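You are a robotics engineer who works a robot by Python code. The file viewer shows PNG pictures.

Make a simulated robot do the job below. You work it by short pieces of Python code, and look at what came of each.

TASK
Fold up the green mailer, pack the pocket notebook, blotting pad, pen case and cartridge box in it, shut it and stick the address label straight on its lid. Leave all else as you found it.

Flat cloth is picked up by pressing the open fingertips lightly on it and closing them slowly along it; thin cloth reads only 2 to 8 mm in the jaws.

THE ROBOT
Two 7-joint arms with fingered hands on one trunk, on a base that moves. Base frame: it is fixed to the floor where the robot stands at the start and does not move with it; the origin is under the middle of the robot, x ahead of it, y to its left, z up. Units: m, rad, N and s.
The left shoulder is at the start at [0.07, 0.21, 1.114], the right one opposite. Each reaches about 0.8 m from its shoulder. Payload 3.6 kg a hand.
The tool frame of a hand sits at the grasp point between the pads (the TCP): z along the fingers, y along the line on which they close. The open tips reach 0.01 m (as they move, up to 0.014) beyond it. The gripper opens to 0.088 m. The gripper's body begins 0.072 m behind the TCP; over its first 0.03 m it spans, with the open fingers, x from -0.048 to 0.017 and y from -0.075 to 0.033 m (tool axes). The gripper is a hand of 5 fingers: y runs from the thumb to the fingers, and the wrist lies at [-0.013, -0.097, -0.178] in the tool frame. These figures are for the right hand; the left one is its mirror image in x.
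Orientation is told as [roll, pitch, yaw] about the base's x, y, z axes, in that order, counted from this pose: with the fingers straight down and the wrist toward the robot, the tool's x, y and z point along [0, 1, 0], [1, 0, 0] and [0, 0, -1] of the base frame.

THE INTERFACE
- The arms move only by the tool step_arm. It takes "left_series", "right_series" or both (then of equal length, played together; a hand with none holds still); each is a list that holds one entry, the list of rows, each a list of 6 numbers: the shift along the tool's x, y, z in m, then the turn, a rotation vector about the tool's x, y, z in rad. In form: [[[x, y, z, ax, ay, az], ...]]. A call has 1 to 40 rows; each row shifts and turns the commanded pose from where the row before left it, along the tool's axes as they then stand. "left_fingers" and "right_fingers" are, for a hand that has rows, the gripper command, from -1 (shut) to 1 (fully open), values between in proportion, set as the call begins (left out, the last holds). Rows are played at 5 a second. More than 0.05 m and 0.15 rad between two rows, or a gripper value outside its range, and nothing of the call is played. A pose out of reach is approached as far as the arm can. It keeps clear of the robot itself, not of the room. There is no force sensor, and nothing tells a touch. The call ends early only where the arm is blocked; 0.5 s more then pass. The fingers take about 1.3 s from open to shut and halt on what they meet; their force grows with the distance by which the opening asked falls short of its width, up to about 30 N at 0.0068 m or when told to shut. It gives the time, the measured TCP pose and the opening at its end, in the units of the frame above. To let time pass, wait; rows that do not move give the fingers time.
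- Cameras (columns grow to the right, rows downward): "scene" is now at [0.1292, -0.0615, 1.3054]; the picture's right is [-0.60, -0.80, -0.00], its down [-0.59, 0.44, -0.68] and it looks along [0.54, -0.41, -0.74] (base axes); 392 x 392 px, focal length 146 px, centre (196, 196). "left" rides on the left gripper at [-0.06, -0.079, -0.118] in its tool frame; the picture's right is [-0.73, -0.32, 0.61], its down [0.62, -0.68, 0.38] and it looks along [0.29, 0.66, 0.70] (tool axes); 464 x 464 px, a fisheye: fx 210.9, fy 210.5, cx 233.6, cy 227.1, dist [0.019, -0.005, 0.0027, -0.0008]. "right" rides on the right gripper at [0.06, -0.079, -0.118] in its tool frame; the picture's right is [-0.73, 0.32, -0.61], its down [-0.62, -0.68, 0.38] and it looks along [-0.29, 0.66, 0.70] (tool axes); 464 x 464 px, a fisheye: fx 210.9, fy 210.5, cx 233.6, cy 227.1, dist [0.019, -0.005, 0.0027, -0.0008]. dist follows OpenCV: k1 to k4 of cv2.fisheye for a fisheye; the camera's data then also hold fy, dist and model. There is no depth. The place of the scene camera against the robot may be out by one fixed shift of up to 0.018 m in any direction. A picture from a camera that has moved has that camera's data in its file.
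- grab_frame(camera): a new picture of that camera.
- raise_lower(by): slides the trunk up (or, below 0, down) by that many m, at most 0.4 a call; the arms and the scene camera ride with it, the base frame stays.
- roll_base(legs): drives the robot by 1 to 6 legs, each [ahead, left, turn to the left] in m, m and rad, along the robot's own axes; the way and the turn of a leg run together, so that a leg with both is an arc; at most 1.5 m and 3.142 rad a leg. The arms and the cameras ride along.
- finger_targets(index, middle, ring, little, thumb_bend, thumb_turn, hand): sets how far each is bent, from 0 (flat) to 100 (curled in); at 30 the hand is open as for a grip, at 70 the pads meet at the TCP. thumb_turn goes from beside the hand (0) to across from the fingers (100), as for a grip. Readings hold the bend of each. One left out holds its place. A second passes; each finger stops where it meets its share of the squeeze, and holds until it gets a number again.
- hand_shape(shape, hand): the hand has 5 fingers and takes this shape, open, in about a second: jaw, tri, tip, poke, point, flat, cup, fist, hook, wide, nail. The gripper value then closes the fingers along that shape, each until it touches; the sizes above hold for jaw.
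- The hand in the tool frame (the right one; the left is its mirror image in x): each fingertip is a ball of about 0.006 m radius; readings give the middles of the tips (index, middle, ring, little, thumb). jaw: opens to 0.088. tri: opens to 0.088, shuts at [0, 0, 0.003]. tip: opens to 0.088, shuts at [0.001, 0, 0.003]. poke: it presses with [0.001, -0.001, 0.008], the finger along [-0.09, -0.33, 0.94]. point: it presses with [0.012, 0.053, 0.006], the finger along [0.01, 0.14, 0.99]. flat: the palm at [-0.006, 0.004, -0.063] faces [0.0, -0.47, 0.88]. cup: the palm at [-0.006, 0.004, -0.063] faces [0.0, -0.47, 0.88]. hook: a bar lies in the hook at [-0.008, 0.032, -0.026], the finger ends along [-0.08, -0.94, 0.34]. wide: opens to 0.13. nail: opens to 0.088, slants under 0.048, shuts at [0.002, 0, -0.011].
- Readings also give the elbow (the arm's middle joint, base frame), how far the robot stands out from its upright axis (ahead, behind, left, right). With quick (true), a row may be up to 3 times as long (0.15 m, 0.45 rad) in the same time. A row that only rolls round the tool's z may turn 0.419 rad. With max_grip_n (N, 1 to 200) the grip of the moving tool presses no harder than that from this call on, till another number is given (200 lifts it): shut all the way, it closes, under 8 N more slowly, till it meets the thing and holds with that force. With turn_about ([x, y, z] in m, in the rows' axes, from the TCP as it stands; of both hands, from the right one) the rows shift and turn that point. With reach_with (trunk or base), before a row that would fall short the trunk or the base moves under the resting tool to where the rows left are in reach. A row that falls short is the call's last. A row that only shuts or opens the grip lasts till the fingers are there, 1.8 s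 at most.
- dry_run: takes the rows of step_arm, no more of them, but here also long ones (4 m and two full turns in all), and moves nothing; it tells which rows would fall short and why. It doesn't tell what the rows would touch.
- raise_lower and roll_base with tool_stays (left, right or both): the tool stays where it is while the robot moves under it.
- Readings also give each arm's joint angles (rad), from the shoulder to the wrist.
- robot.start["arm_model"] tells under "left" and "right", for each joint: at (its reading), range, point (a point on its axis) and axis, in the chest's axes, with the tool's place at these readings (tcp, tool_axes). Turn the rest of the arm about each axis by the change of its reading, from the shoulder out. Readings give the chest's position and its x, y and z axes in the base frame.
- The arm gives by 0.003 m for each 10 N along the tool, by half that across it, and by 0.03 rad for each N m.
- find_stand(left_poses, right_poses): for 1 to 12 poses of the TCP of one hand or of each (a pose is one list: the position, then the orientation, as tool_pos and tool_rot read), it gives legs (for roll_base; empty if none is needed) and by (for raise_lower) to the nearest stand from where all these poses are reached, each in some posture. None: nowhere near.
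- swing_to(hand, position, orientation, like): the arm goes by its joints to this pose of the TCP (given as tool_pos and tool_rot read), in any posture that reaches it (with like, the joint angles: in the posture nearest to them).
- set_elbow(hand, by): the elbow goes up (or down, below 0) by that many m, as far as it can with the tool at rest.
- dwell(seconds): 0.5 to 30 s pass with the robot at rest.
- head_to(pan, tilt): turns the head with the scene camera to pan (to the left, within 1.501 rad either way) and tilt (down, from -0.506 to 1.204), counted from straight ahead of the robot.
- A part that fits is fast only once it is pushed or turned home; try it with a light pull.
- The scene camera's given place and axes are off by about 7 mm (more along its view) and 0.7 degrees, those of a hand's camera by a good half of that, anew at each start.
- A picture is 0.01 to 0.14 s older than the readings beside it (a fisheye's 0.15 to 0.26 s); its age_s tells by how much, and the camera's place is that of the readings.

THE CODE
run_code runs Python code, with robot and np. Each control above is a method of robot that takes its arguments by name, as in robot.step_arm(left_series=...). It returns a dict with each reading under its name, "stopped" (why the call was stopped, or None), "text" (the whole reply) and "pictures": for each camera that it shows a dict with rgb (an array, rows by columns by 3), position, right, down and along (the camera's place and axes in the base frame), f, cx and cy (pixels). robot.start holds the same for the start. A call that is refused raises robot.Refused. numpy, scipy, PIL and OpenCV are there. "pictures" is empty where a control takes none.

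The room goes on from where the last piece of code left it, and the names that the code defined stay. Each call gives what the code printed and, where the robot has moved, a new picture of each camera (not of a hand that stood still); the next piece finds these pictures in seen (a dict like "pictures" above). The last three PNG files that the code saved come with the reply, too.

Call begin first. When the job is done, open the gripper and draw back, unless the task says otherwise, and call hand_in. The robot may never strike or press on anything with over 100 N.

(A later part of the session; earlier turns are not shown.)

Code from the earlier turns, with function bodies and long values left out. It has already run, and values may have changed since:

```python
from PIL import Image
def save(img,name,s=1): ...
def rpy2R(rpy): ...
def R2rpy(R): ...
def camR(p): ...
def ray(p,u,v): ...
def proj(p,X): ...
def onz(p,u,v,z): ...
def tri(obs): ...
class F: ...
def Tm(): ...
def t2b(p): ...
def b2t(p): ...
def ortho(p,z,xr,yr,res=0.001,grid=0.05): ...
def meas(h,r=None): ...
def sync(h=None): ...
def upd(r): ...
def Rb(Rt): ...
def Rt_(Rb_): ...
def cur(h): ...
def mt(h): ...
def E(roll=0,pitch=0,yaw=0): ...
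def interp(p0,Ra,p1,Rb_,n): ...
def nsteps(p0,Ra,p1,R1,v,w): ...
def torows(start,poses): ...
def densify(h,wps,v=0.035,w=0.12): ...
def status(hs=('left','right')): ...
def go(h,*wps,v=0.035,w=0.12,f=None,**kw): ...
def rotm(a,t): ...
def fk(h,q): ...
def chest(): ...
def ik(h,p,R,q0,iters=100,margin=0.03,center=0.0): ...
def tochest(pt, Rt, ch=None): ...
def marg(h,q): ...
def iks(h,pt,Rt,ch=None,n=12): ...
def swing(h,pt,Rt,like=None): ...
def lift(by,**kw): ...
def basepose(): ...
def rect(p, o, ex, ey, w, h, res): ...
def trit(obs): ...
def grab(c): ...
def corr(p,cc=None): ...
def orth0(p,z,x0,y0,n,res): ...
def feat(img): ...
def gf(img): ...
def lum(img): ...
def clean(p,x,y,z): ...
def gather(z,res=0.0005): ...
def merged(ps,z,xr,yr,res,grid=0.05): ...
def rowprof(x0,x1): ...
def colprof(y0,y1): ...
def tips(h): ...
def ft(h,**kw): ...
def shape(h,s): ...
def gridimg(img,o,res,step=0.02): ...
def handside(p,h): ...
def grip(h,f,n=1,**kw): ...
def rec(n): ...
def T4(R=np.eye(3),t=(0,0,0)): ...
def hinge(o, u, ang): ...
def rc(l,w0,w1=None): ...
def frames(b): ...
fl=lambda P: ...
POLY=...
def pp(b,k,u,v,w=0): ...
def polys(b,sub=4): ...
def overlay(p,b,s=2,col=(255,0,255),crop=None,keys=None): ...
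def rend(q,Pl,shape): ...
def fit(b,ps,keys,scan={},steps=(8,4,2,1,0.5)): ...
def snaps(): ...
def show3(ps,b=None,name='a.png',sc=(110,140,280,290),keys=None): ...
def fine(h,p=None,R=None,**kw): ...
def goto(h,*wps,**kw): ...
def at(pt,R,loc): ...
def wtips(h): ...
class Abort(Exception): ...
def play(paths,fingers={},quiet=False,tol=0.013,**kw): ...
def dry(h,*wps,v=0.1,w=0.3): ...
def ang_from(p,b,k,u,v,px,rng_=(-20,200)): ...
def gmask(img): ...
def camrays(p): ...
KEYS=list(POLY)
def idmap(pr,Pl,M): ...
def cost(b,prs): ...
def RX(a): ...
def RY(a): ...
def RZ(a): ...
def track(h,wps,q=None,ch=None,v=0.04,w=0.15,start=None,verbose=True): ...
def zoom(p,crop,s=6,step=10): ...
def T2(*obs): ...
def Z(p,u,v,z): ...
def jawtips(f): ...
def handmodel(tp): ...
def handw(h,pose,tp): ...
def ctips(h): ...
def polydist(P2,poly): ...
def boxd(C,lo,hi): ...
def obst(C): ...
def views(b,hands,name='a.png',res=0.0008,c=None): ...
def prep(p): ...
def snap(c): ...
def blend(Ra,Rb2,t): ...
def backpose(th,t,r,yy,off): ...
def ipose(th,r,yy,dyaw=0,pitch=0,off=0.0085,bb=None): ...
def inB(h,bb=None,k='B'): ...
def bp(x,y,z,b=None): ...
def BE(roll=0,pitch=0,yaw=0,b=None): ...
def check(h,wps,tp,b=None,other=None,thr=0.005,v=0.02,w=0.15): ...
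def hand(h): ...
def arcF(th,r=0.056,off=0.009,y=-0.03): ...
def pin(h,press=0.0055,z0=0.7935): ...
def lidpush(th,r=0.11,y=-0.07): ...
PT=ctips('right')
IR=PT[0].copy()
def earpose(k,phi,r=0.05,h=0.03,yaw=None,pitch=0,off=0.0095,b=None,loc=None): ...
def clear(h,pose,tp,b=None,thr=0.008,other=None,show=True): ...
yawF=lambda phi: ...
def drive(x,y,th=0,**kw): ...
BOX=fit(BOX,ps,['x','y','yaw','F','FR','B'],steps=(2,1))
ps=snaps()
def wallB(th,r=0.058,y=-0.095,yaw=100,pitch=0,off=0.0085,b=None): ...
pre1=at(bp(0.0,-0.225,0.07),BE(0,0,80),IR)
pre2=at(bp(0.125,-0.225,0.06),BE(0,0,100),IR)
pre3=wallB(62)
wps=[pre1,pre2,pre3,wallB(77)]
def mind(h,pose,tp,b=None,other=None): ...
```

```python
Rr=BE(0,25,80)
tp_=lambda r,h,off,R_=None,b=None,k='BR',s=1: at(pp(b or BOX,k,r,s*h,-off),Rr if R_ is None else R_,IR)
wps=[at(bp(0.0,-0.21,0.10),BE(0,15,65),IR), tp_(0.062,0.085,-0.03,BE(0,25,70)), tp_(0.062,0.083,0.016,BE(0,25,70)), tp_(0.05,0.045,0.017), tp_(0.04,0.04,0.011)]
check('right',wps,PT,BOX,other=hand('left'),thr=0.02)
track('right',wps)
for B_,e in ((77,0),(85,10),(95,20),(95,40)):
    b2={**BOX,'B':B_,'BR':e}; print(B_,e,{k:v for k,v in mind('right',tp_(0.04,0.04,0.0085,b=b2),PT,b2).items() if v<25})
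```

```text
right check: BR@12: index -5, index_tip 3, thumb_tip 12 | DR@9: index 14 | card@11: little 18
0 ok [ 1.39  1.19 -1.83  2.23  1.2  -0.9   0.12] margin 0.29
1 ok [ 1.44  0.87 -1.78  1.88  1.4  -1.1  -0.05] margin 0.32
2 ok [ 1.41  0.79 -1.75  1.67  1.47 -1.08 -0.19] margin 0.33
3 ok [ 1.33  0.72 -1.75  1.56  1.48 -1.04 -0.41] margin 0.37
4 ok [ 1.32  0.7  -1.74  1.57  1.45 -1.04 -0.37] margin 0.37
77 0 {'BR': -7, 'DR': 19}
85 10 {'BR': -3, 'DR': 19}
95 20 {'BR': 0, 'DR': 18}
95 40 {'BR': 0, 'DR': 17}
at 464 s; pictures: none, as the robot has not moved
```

```python
pin('left')
wps=[at(bp(0.0,-0.21,0.10),BE(0,15,65),IR), tp_(0.062,0.085,-0.03,BE(0,25,70)), tp_(0.062,0.083,0.018,BE(0,25,70)), tp_(0.05,0.05,0.02,BE(0,25,78))]
go('right',*wps,v=0.02)
b2={**BOX,'B':95,'BR':20}
go('right',tp_(0.04,0.042,0.017,BE(0,25,84)),tp_(0.04,0.042,0.0085,BE(0,25,88),b=b2),v=0.008)
upd(robot.dwell(seconds=1.5))
ps=snaps(); b3=fit(b2,ps,['B','BR','lid','DR']); show3(ps,b3)
```

```text
left pin: cmd 0.788 meas [ 0.105  -0.3438  0.7916] tips z [0.7878 0.7906 0.7953 0.8102 0.7884]
right t-pos [ 0.1517 -0.6481  0.8419] rpy [ 0.1 25.  68.5] err mm [-0.3 -0.5 -0.7] rot err [-0.   0.1 -0.2] w 0.04 q [1.443, 0.712, -1.883, 1.581, 1.538, -0.979, -0.353] elb [-0.04 -0.85  1.16]
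right t-pos [ 0.1257 -0.6361  0.8383] rpy [-0.3 25.  78.2] err mm [-2.3 -2.2 -1.4] rot err [-0.1 -0.3 -0.3] w 0.0406 q [1.435, 0.73, -1.888, 1.691, 1.494, -0.986, -0.421] elb [-0.04 -0.86  1.16]
fit {'B': 95.0, 'BR': 22.5, 'lid': 0.5, 'DR': 0.0} cost 26167
at 473 s; pictures: scene, right, left, a.png, s_a.png
```

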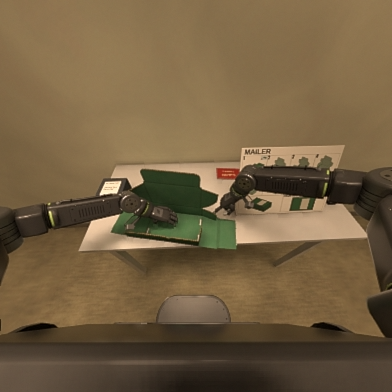

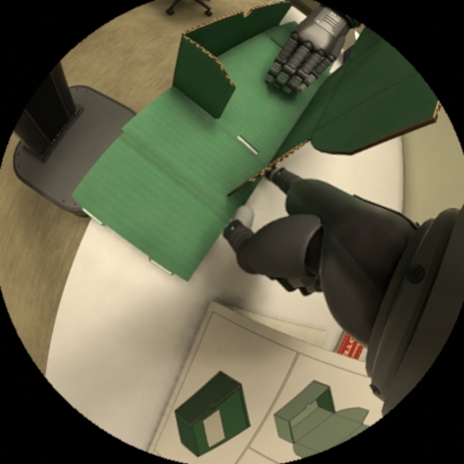

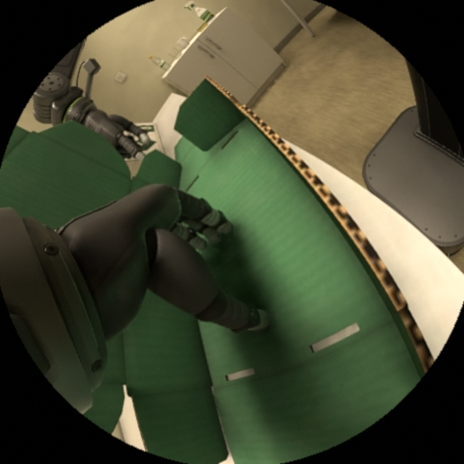

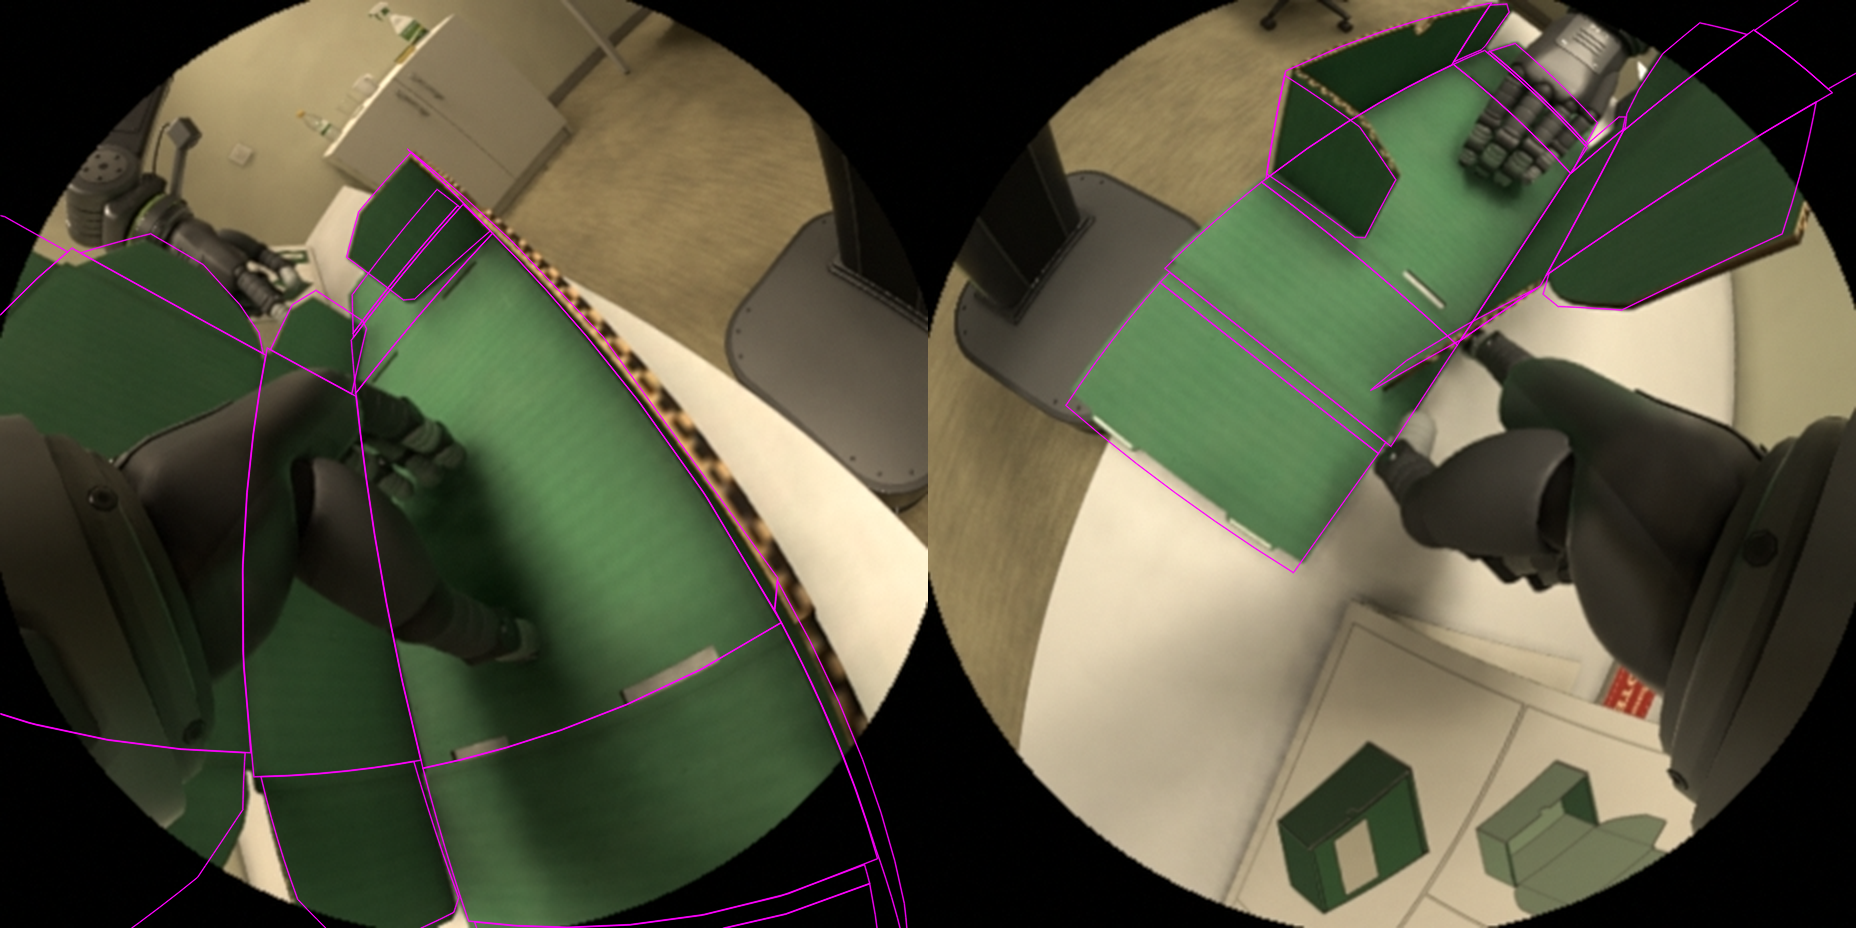

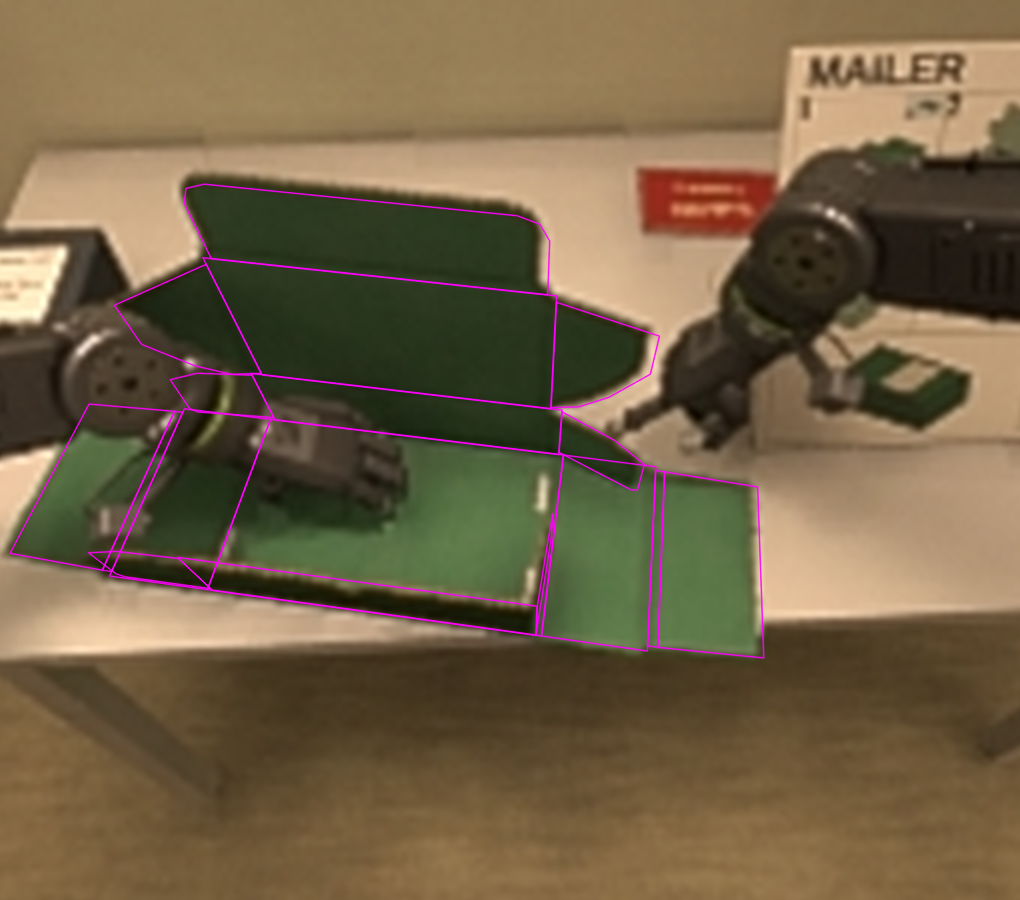

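```python
BOX.update(B=90,lid=0,BR=22)
ph=[30,45,60,75,90,105,116]
wps=[earpose('BR',p,r=np.interp(p,[22,60],[0.04,0.048]),h=np.interp(p,[22,60],[0.042,0.03]),yaw=np.interp(p,[22,90,116],[88,82,75]),pitch=np.interp(p,[22,90],[25,5]),off=0.0085) for p in ph]
for p,w in zip(ph,wps): print(p,{k:v for k,v in mind('right',w,PT,{**BOX,'BR':p},other=hand('left')).items() if v<20})
track('right',wps)
go('right',*wps,v=0.01)
upd(robot.dwell(seconds=8))
ps=snaps(); b3=fit({**BOX,'BR':116},ps,['B','BR']); show3(ps,b3,name='b.png')
p,R=cur('right')
back=[earpose('BR',100,r=0.048,yaw=75,pitch=5,off=0.0085),earpose('BR',85,r=0.048,yaw=75,pitch=5,off=0.0085),at(bp(0.015,-0.17,0.045),BE(0,5,75),IR)]
go('right',*back,v=0.008)
upd(robot.dwell(seconds=1.0))
ps=snaps(); b3=fit({**BOX,'BR':90},ps,['B','BR']); show3(ps,b3)
```

```text
30 {'BR': 0}
45 {'BR': 0}
60 {'BR': 0}
75 {'BR': 0}
90 {'BR': 0}
105 {'BR': 0}
116 {'BR': 0, 'DR': 19}
0 ok [ 1.39  0.76 -1.84  1.69  1.5  -0.96 -0.45] margin 0.45
1 ok [ 1.32  0.81 -1.8   1.74  1.46 -0.89 -0.44] margin 0.52
2 ok [ 1.24  0.86 -1.76  1.79  1.42 -0.82 -0.42] margin 0.60
3 ok [ 1.17  0.88 -1.72  1.81  1.39 -0.75 -0.41] margin 0.67
4 ok [ 1.1   0.89 -1.68  1.82  1.37 -0.67 -0.4 ] margin 0.69
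5 ok [ 1.07  0.87 -1.65  1.86  1.23 -0.68 -0.21] margin 0.65
6 ok [ 1.04  0.85 -1.62  1.88  1.14 -0.71 -0.09] margin 0.64
right t-pos [ 0.0801 -0.577   0.8008] rpy [ 0.2  3.8 65.1] err mm [-1.2 -5.   1. ] rot err [ 1.2 -0.3 -0.6] w 0.0414 q [1.204, 0.853, -1.833, 1.89, 1.147, -0.578, 0.0] elb [-0.08 -0.89  1.12]
fit {'B': 105.5, 'BR': 71.5} cost 89375
right t-pos [ 0.0571 -0.6361  0.8169] rpy [-0.1  4.8 65.8] err mm [-2.8  0.7  2.1] rot err [ 0.2 -0.2  0.1] w 0.0402 q [1.257, 1.054, -1.881, 1.993, 1.265, -0.56, -0.188] elb [-0.12 -0.92  1.14]
fit {'B': 104.0, 'BR': 65.0} cost 73796
at 488 s; pictures: scene, right, s_b.png, a.png, s_a.png
```

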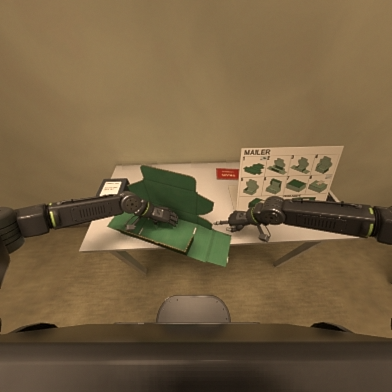

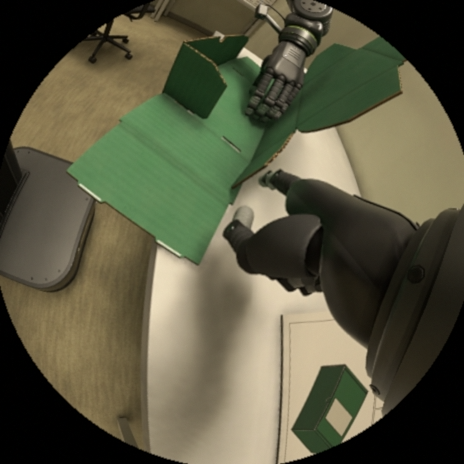

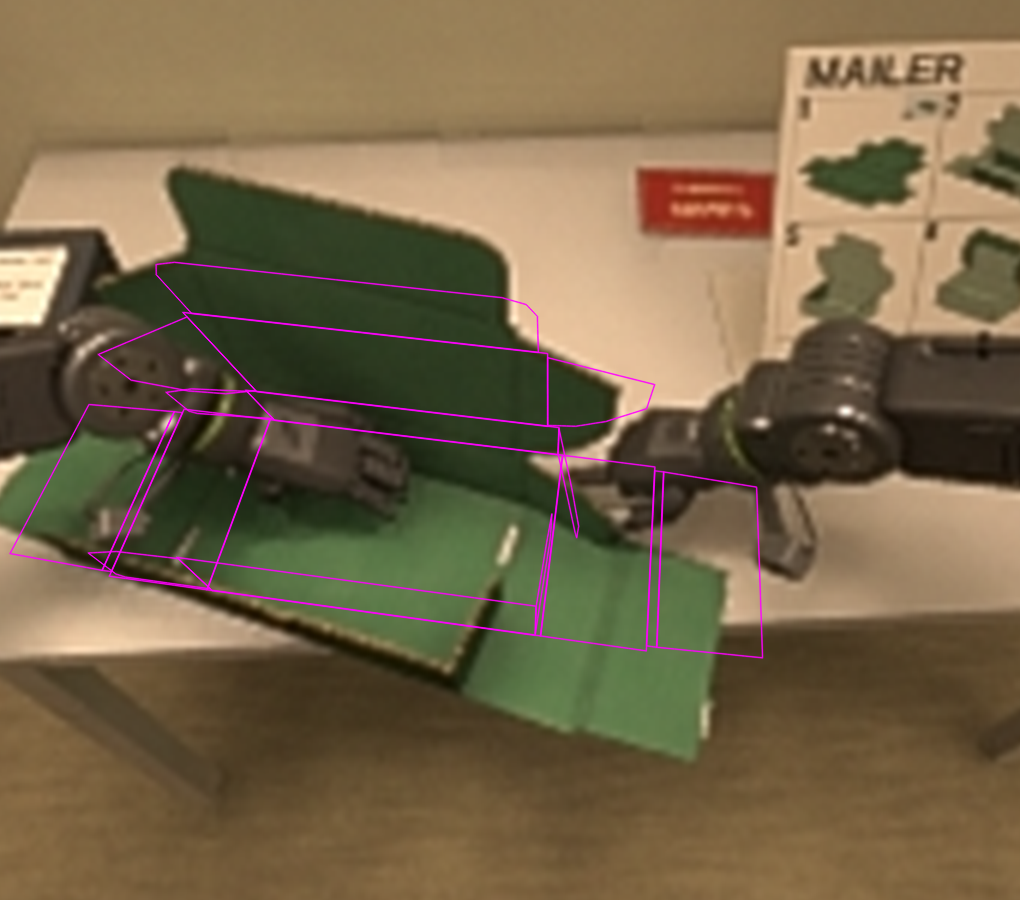

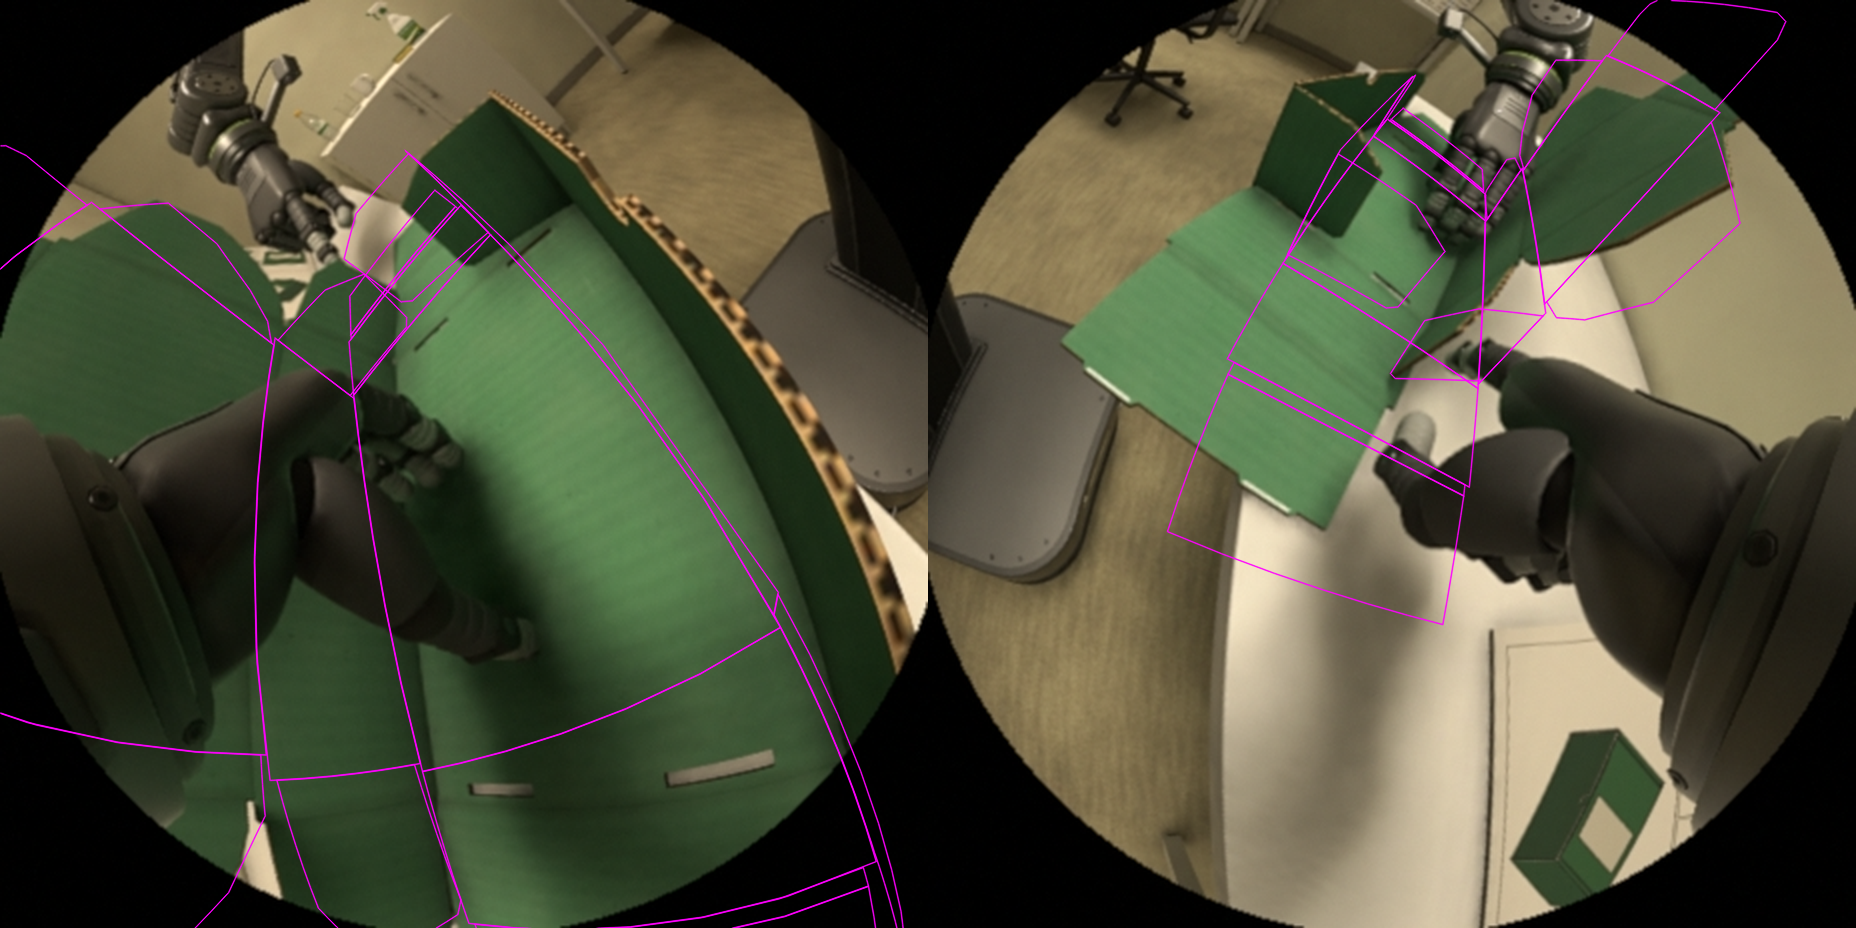

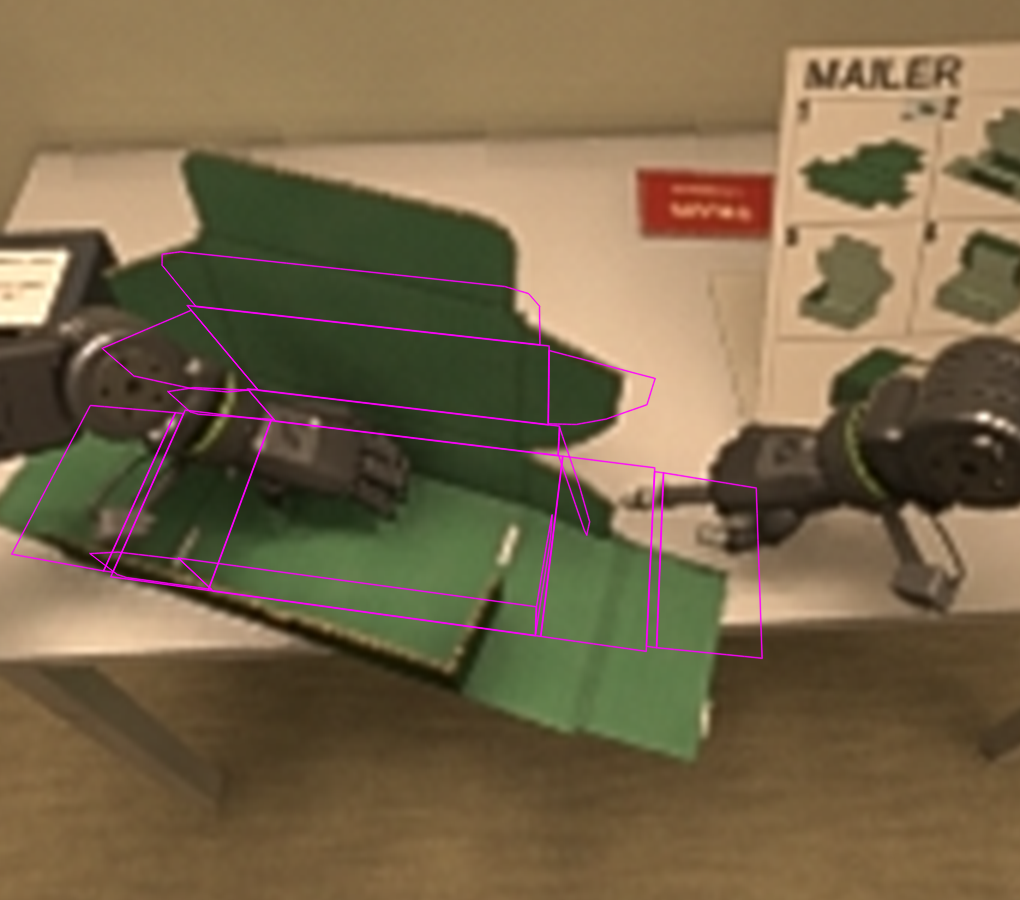

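```python
b3=fit({**BOX,'x':0.075,'y':-0.36,'yaw':-22,'B':90,'BR':15},ps,['x','y','yaw','B','BR','lid'])
show3(ps,b3)
Image.fromarray(np.hstack([zoom(ps[2],(190,110,320,240),7),zoom(ps[1],(120,100,250,230),7)])).save('z.png')
```

```text
fit {'x': 0.0774, 'y': -0.3576, 'yaw': -19.75, 'B': 90.0, 'BR': 10.0, 'lid': -1.5} cost 28431
at 488 s; pictures: a.png, s_a.png, z.png
```

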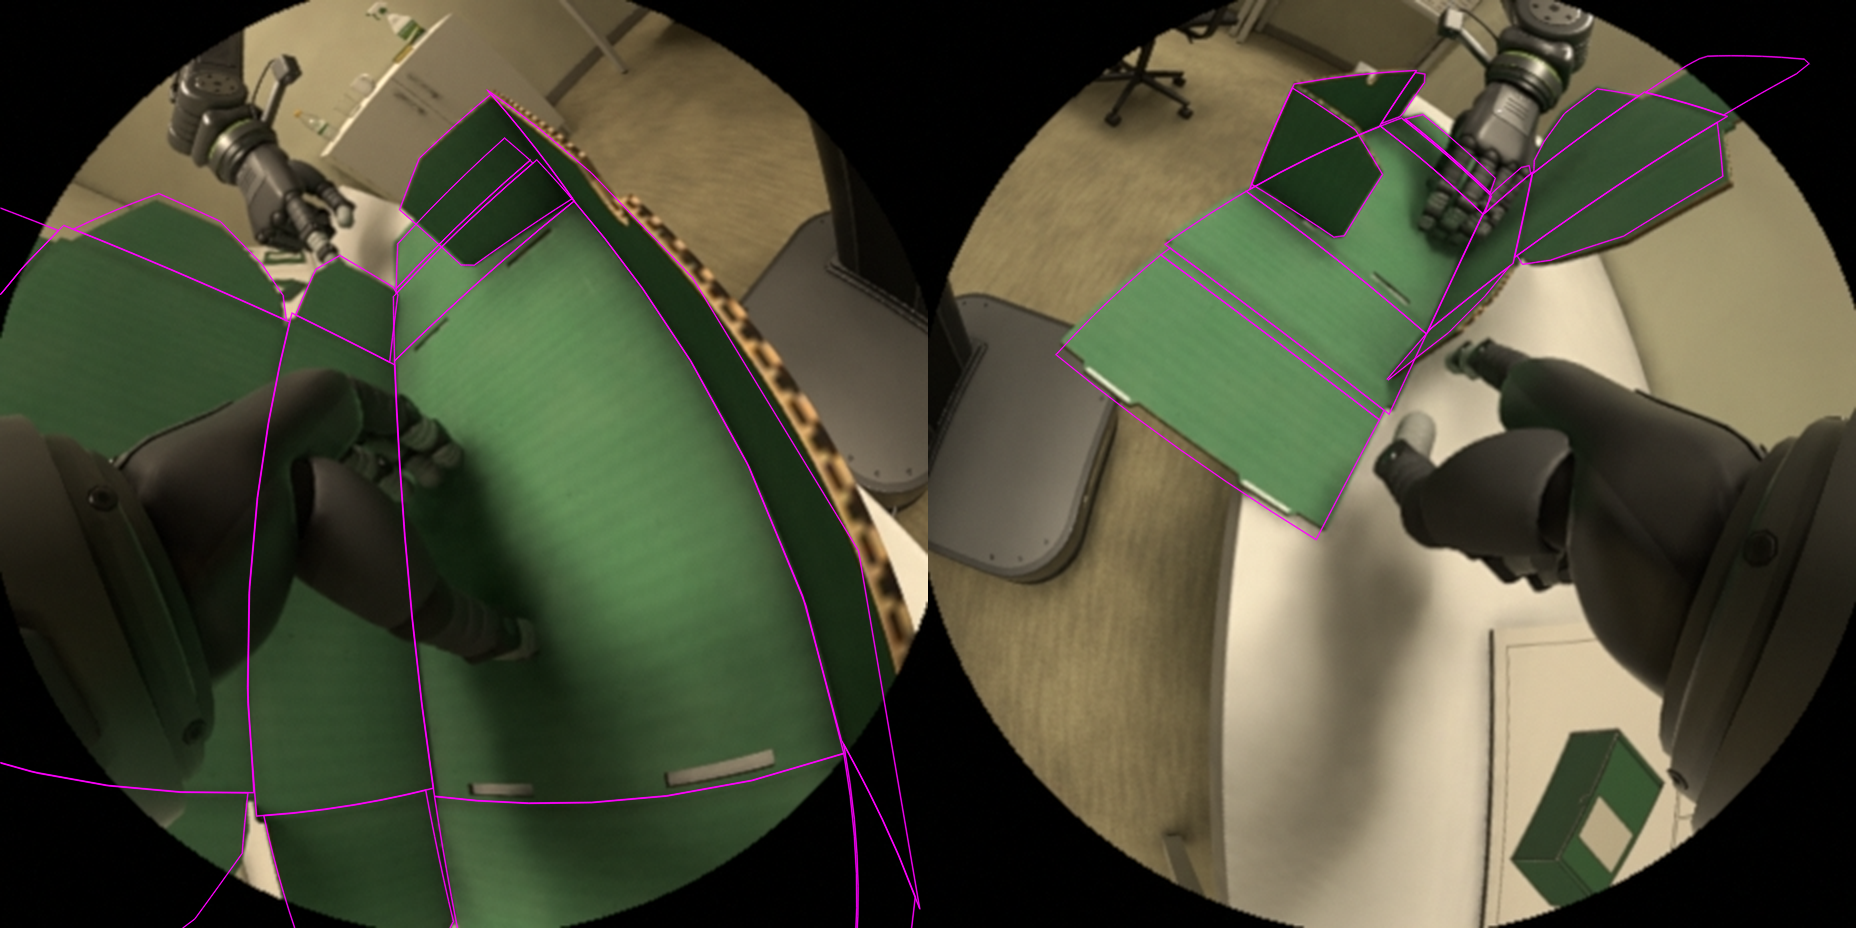

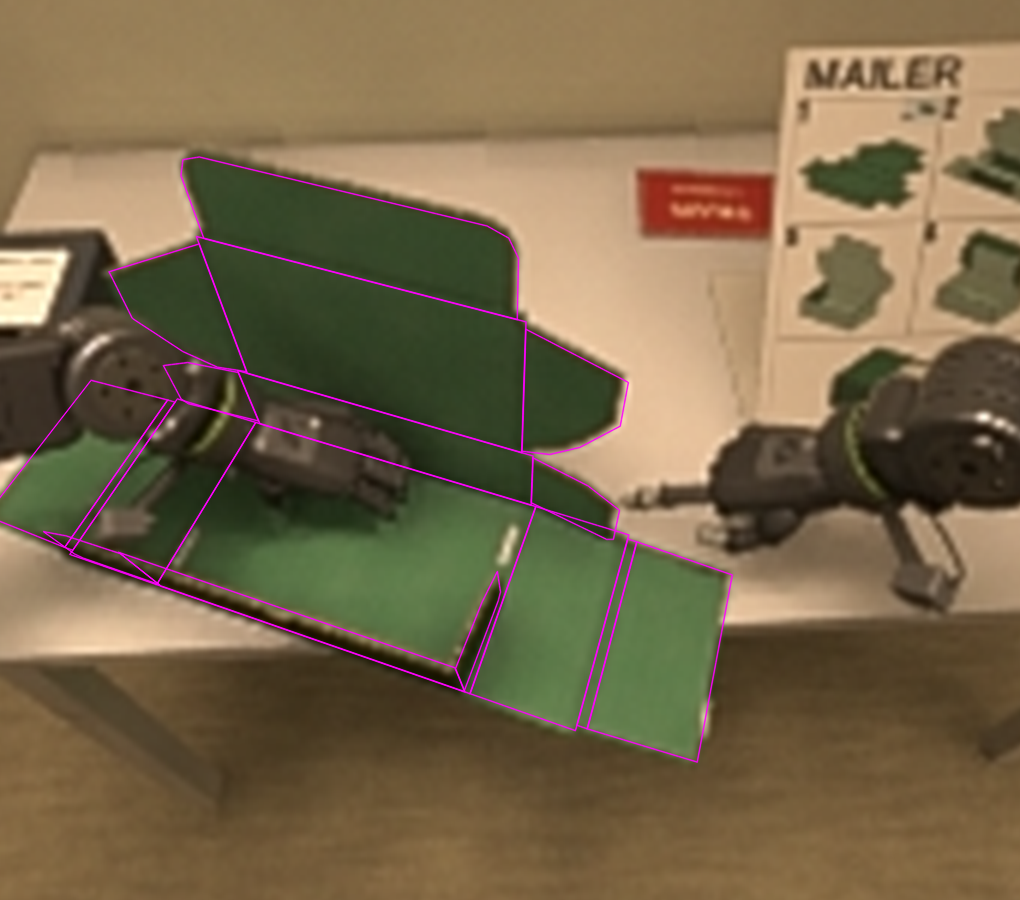

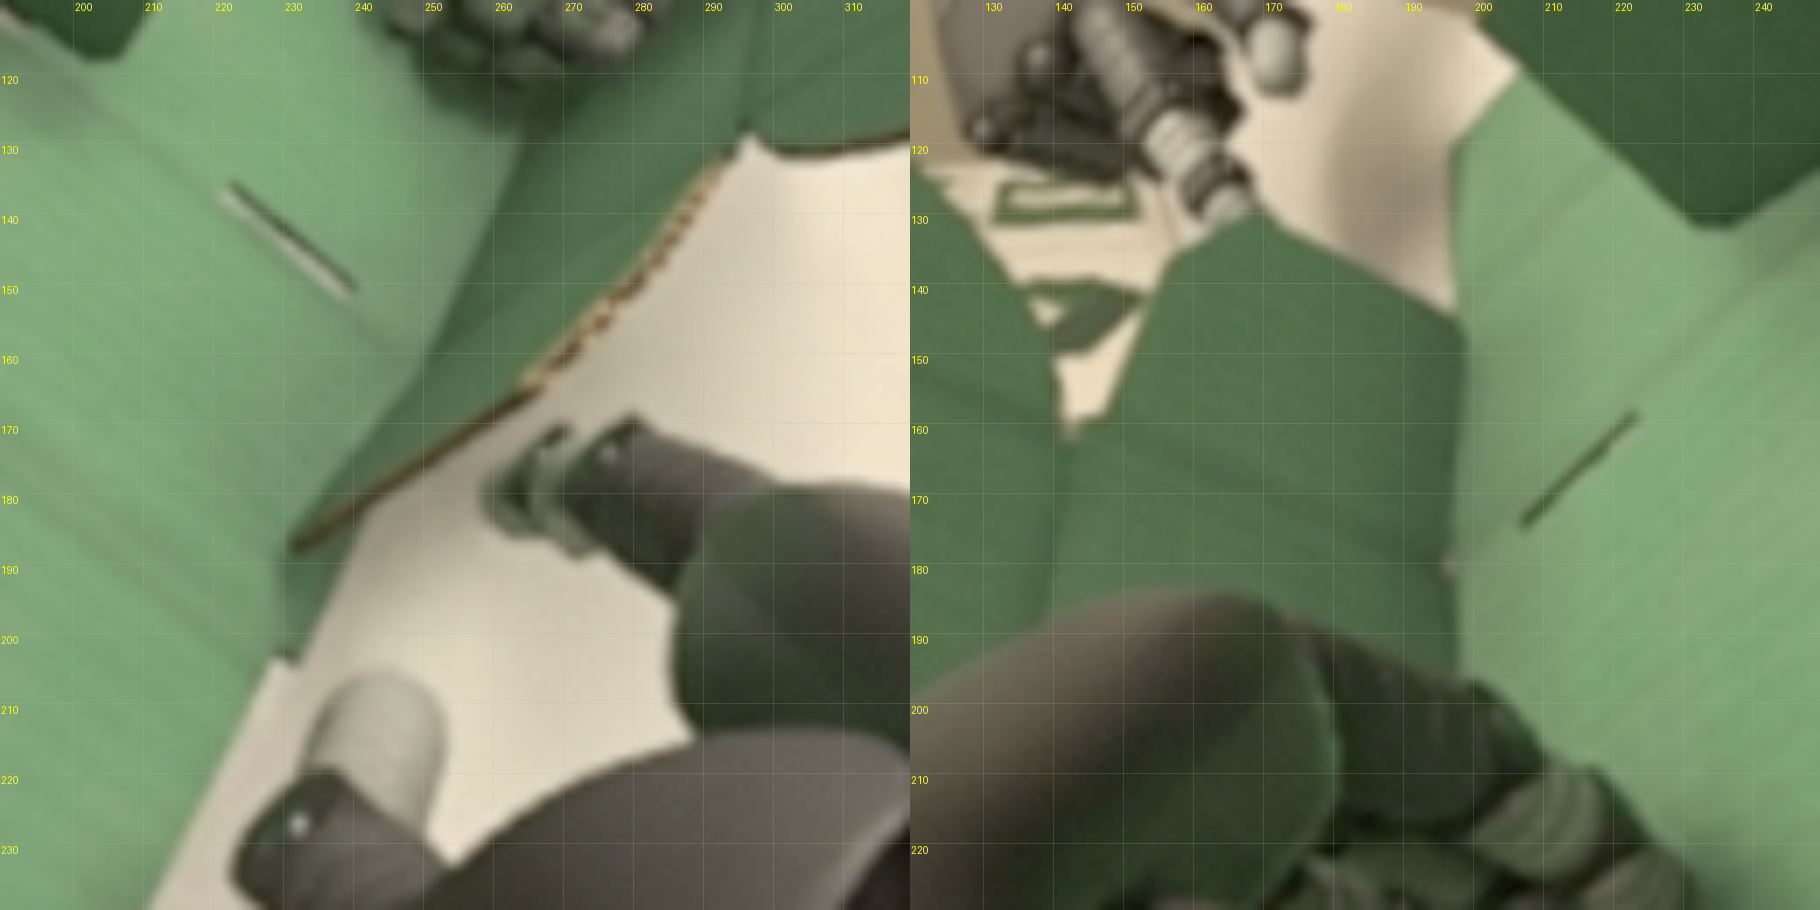

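```python
BOX.update(b3); BOX['B']=89.5
sync()
p,R=cur('left'); go('left',(p+[0,0,0.015],R),v=0.01,quiet=True)
LP=(bp(-0.003,0.012,0.028),BE(8,0,-82))
track('left',[LP]); check('left',[LP],ctips('left'),BOX,other=hand('right'),thr=0.008)
goto('left',LP,v=0.012); pin('left')
ph=[10,25,40]
ep=lambda p,off=0.0085: earpose('BR',p,r=0.056,h=0.018,yaw=np.interp(p,[10,90,116],[98,85,75]),pitch=np.interp(p,[22,90],[12,8]),off=off)
wps=[at(bp(0.09,-0.205,0.04),BE(0,10,90),IR),ep(10,0.02)]+[ep(p) for p in ph]
check('right',wps[:2],PT,BOX,other=hand('left'),thr=0.02)
track('right',wps)
for p in [10,25,40,60,90,116]: print(p,{k:v for k,v in mind('right',ep(p),PT,{**BOX,'BR':p},other=hand('left')).items() if v<20})
```

```text
0 ok [ 1.08  0.89 -1.64  1.82  1.65 -0.71 -1.09] margin 0.69
left check: clear
left t-pos [ 0.0788 -0.3455  0.8071] rpy [   7.8   -0.1 -101.7] err mm [ 0.1 -0.2 -2.9] rot err [-0.1  0.2  0. ] w 0.0713 q [1.089, 0.899, -1.66, 1.822, 1.67, -0.695, -1.103] elb [-0.08 -0.03  1.1 ]
left pin: cmd 0.788 meas [ 0.0766 -0.3441  0.7927] tips z [0.788  0.7917 0.7965 0.8116 0.7896]
right check: BR@3: index_tip 12, index 12 | table@3: index_tip 13, index 20 | R@3: index_tip 13, index 19
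0 ok [ 1.28  1.02 -1.86  1.88  1.46 -0.68 -0.44] margin 0.64
1 ok [ 1.23  0.88 -1.81  1.75  1.49 -0.74 -0.56] margin 0.67
2 ok [ 1.2   0.89 -1.78  1.8   1.43 -0.75 -0.51] margin 0.66
3 ok [ 1.16  0.91 -1.76  1.87  1.32 -0.76 -0.38] margin 0.64
4 ok [ 1.11  0.92 -1.73  1.93  1.21 -0.75 -0.25] margin 0.58
10 {'table': 13, 'BR': 0, 'R': 10, 'Rs': 19}
25 {'table': 13, 'BR': 0, 'R': 10}
40 {'table': 13, 'BR': 0, 'R': 10}
60 {'table': 14, 'BR': 0, 'R': 10}
90 {'table': 14, 'base': 11, 'FR': 15, 'BR': 0, 'R': 10}
116 {'table': 14, 'base': 10, 'FR': 13, 'BR': 0, 'R': 19}
at 492 s; pictures: scene, left
```

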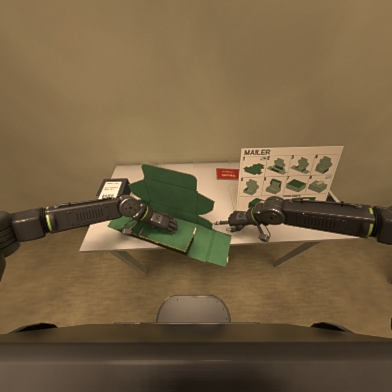

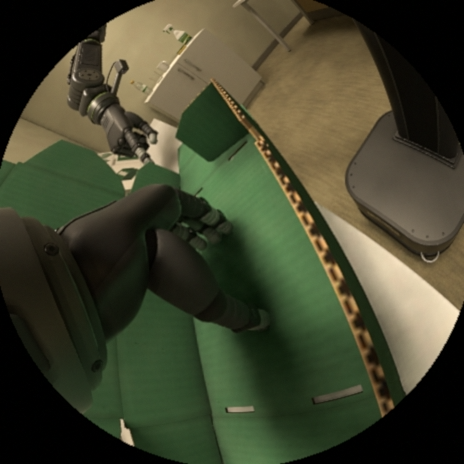

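```python
p,R=cur('left'); go('left',(p,BE(8,-1.5,-82)),v=0.005,quiet=True); print(wtips('left')[:,2])
go('right',*wps[:2],v=0.02,quiet=True); fine('right')
go('right',ep(10),ep(25),ep(45),v=0.008)
ps=snaps(); b3=fit({**BOX,'BR':45},ps,['x','y','yaw','B','BR']); show3(ps,b3)
```

```text
[0.7892 0.7914 0.7962 0.8113 0.79  ]
right t-pos [ 0.0452 -0.6052  0.7953] rpy [-0.1 10.8 72.3] err mm [ 0.5 -0.7 -0.8] rot err [-0.2 -0.1 -0.2] w 0.043 q [1.272, 0.895, -1.925, 1.967, 1.187, -0.668, -0.113] elb [-0.08 -0.9   1.13]
fit {'x': 0.0774, 'y': -0.3537, 'yaw': -19.75, 'B': 88.0, 'BR': 41.5} cost 29241
at 497 s; pictures: scene, right, a.png, s_a.png
```

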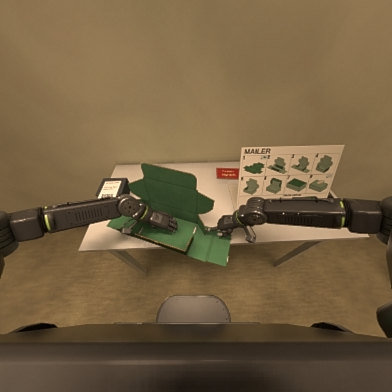

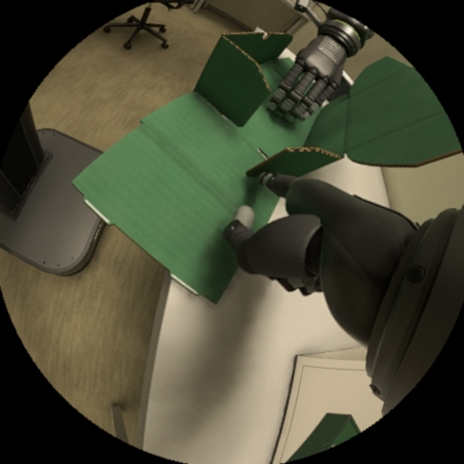

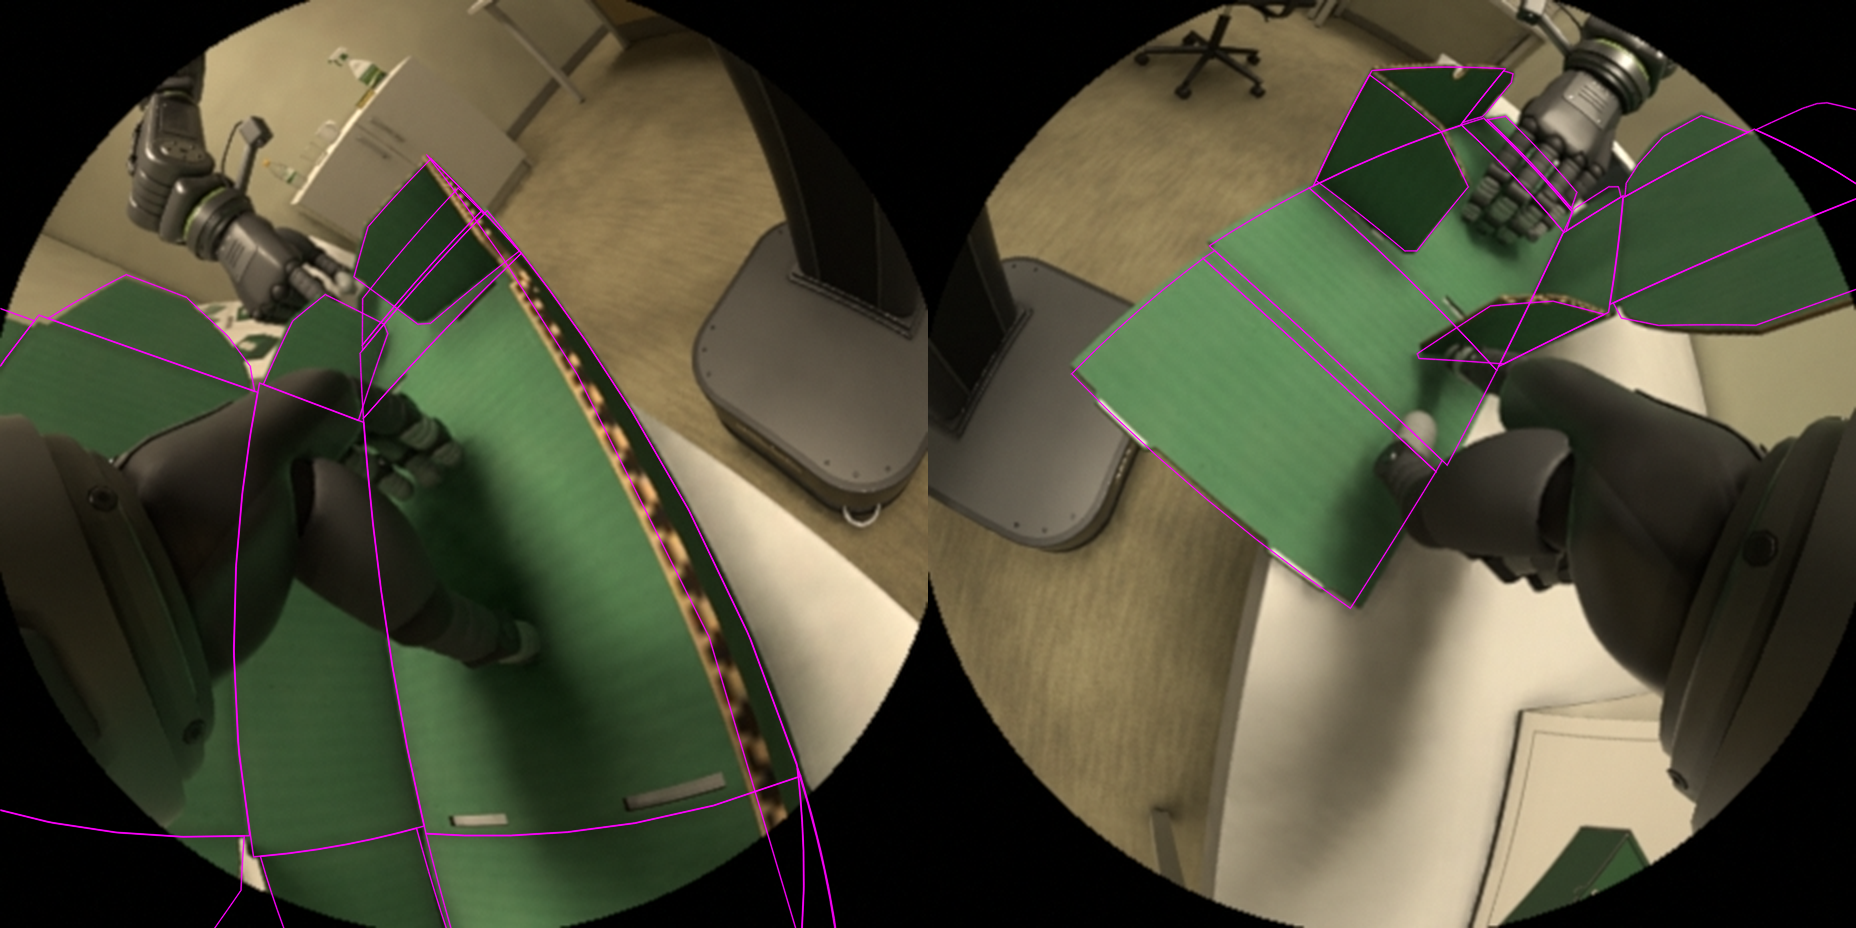

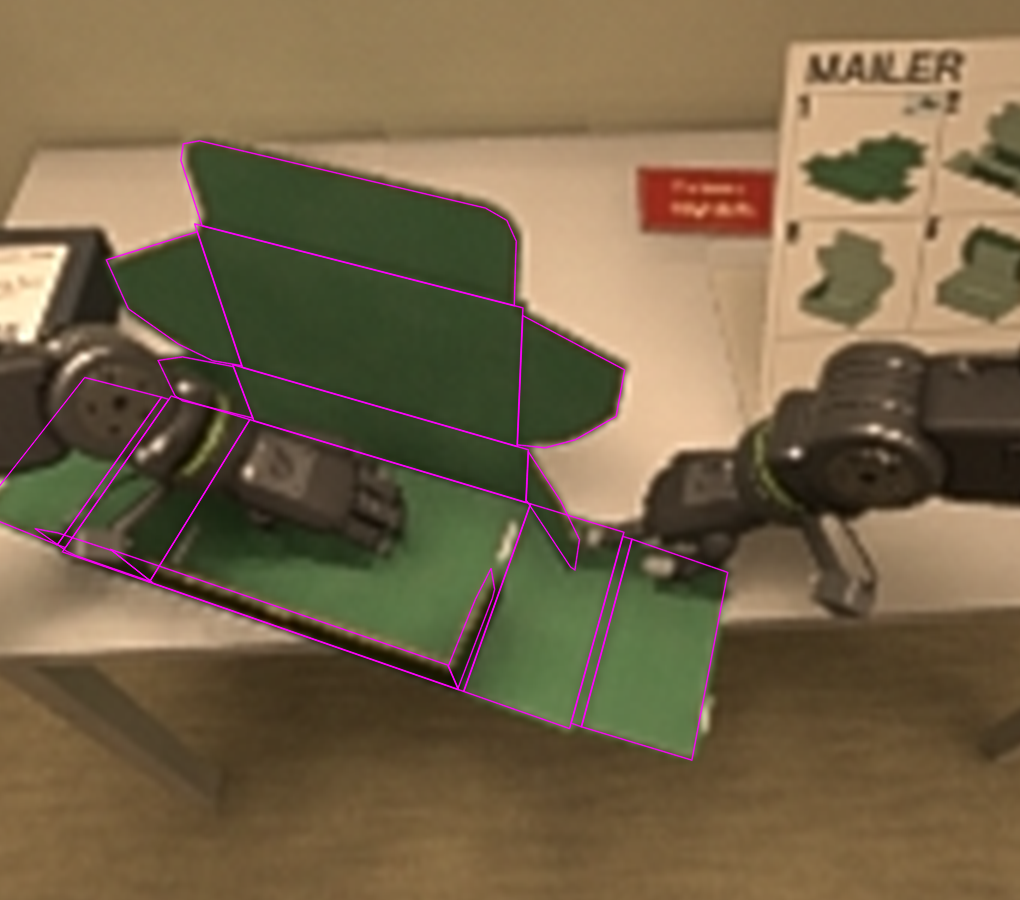

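```python
BOX.update(y=-0.3555,B=88.5,BR=42)
go('right',ep(60),ep(75),ep(90),ep(103),ep(116),v=0.008)
upd(robot.dwell(seconds=2))
ps=snaps(); b3=fit({**BOX,'BR':114},ps,['x','y','yaw','B']); show3(ps,b3)
```

```text
right t-pos [ 0.0227 -0.5246  0.795 ] rpy [ 0.1  7.7 55.6] err mm [-0.7  3.9  1.5] rot err [ 0.3 -0.1  0.3] w 0.0449 q [1.056, 0.759, -1.752, 2.077, 0.689, -0.862, 0.572] elb [-0.08 -0.86  1.08]
fit {'x': 0.0888, 'y': -0.3606, 'yaw': -16.75, 'B': 87.0} cost 36660
at 502 s; pictures: scene, right, a.png, s_a.png
```

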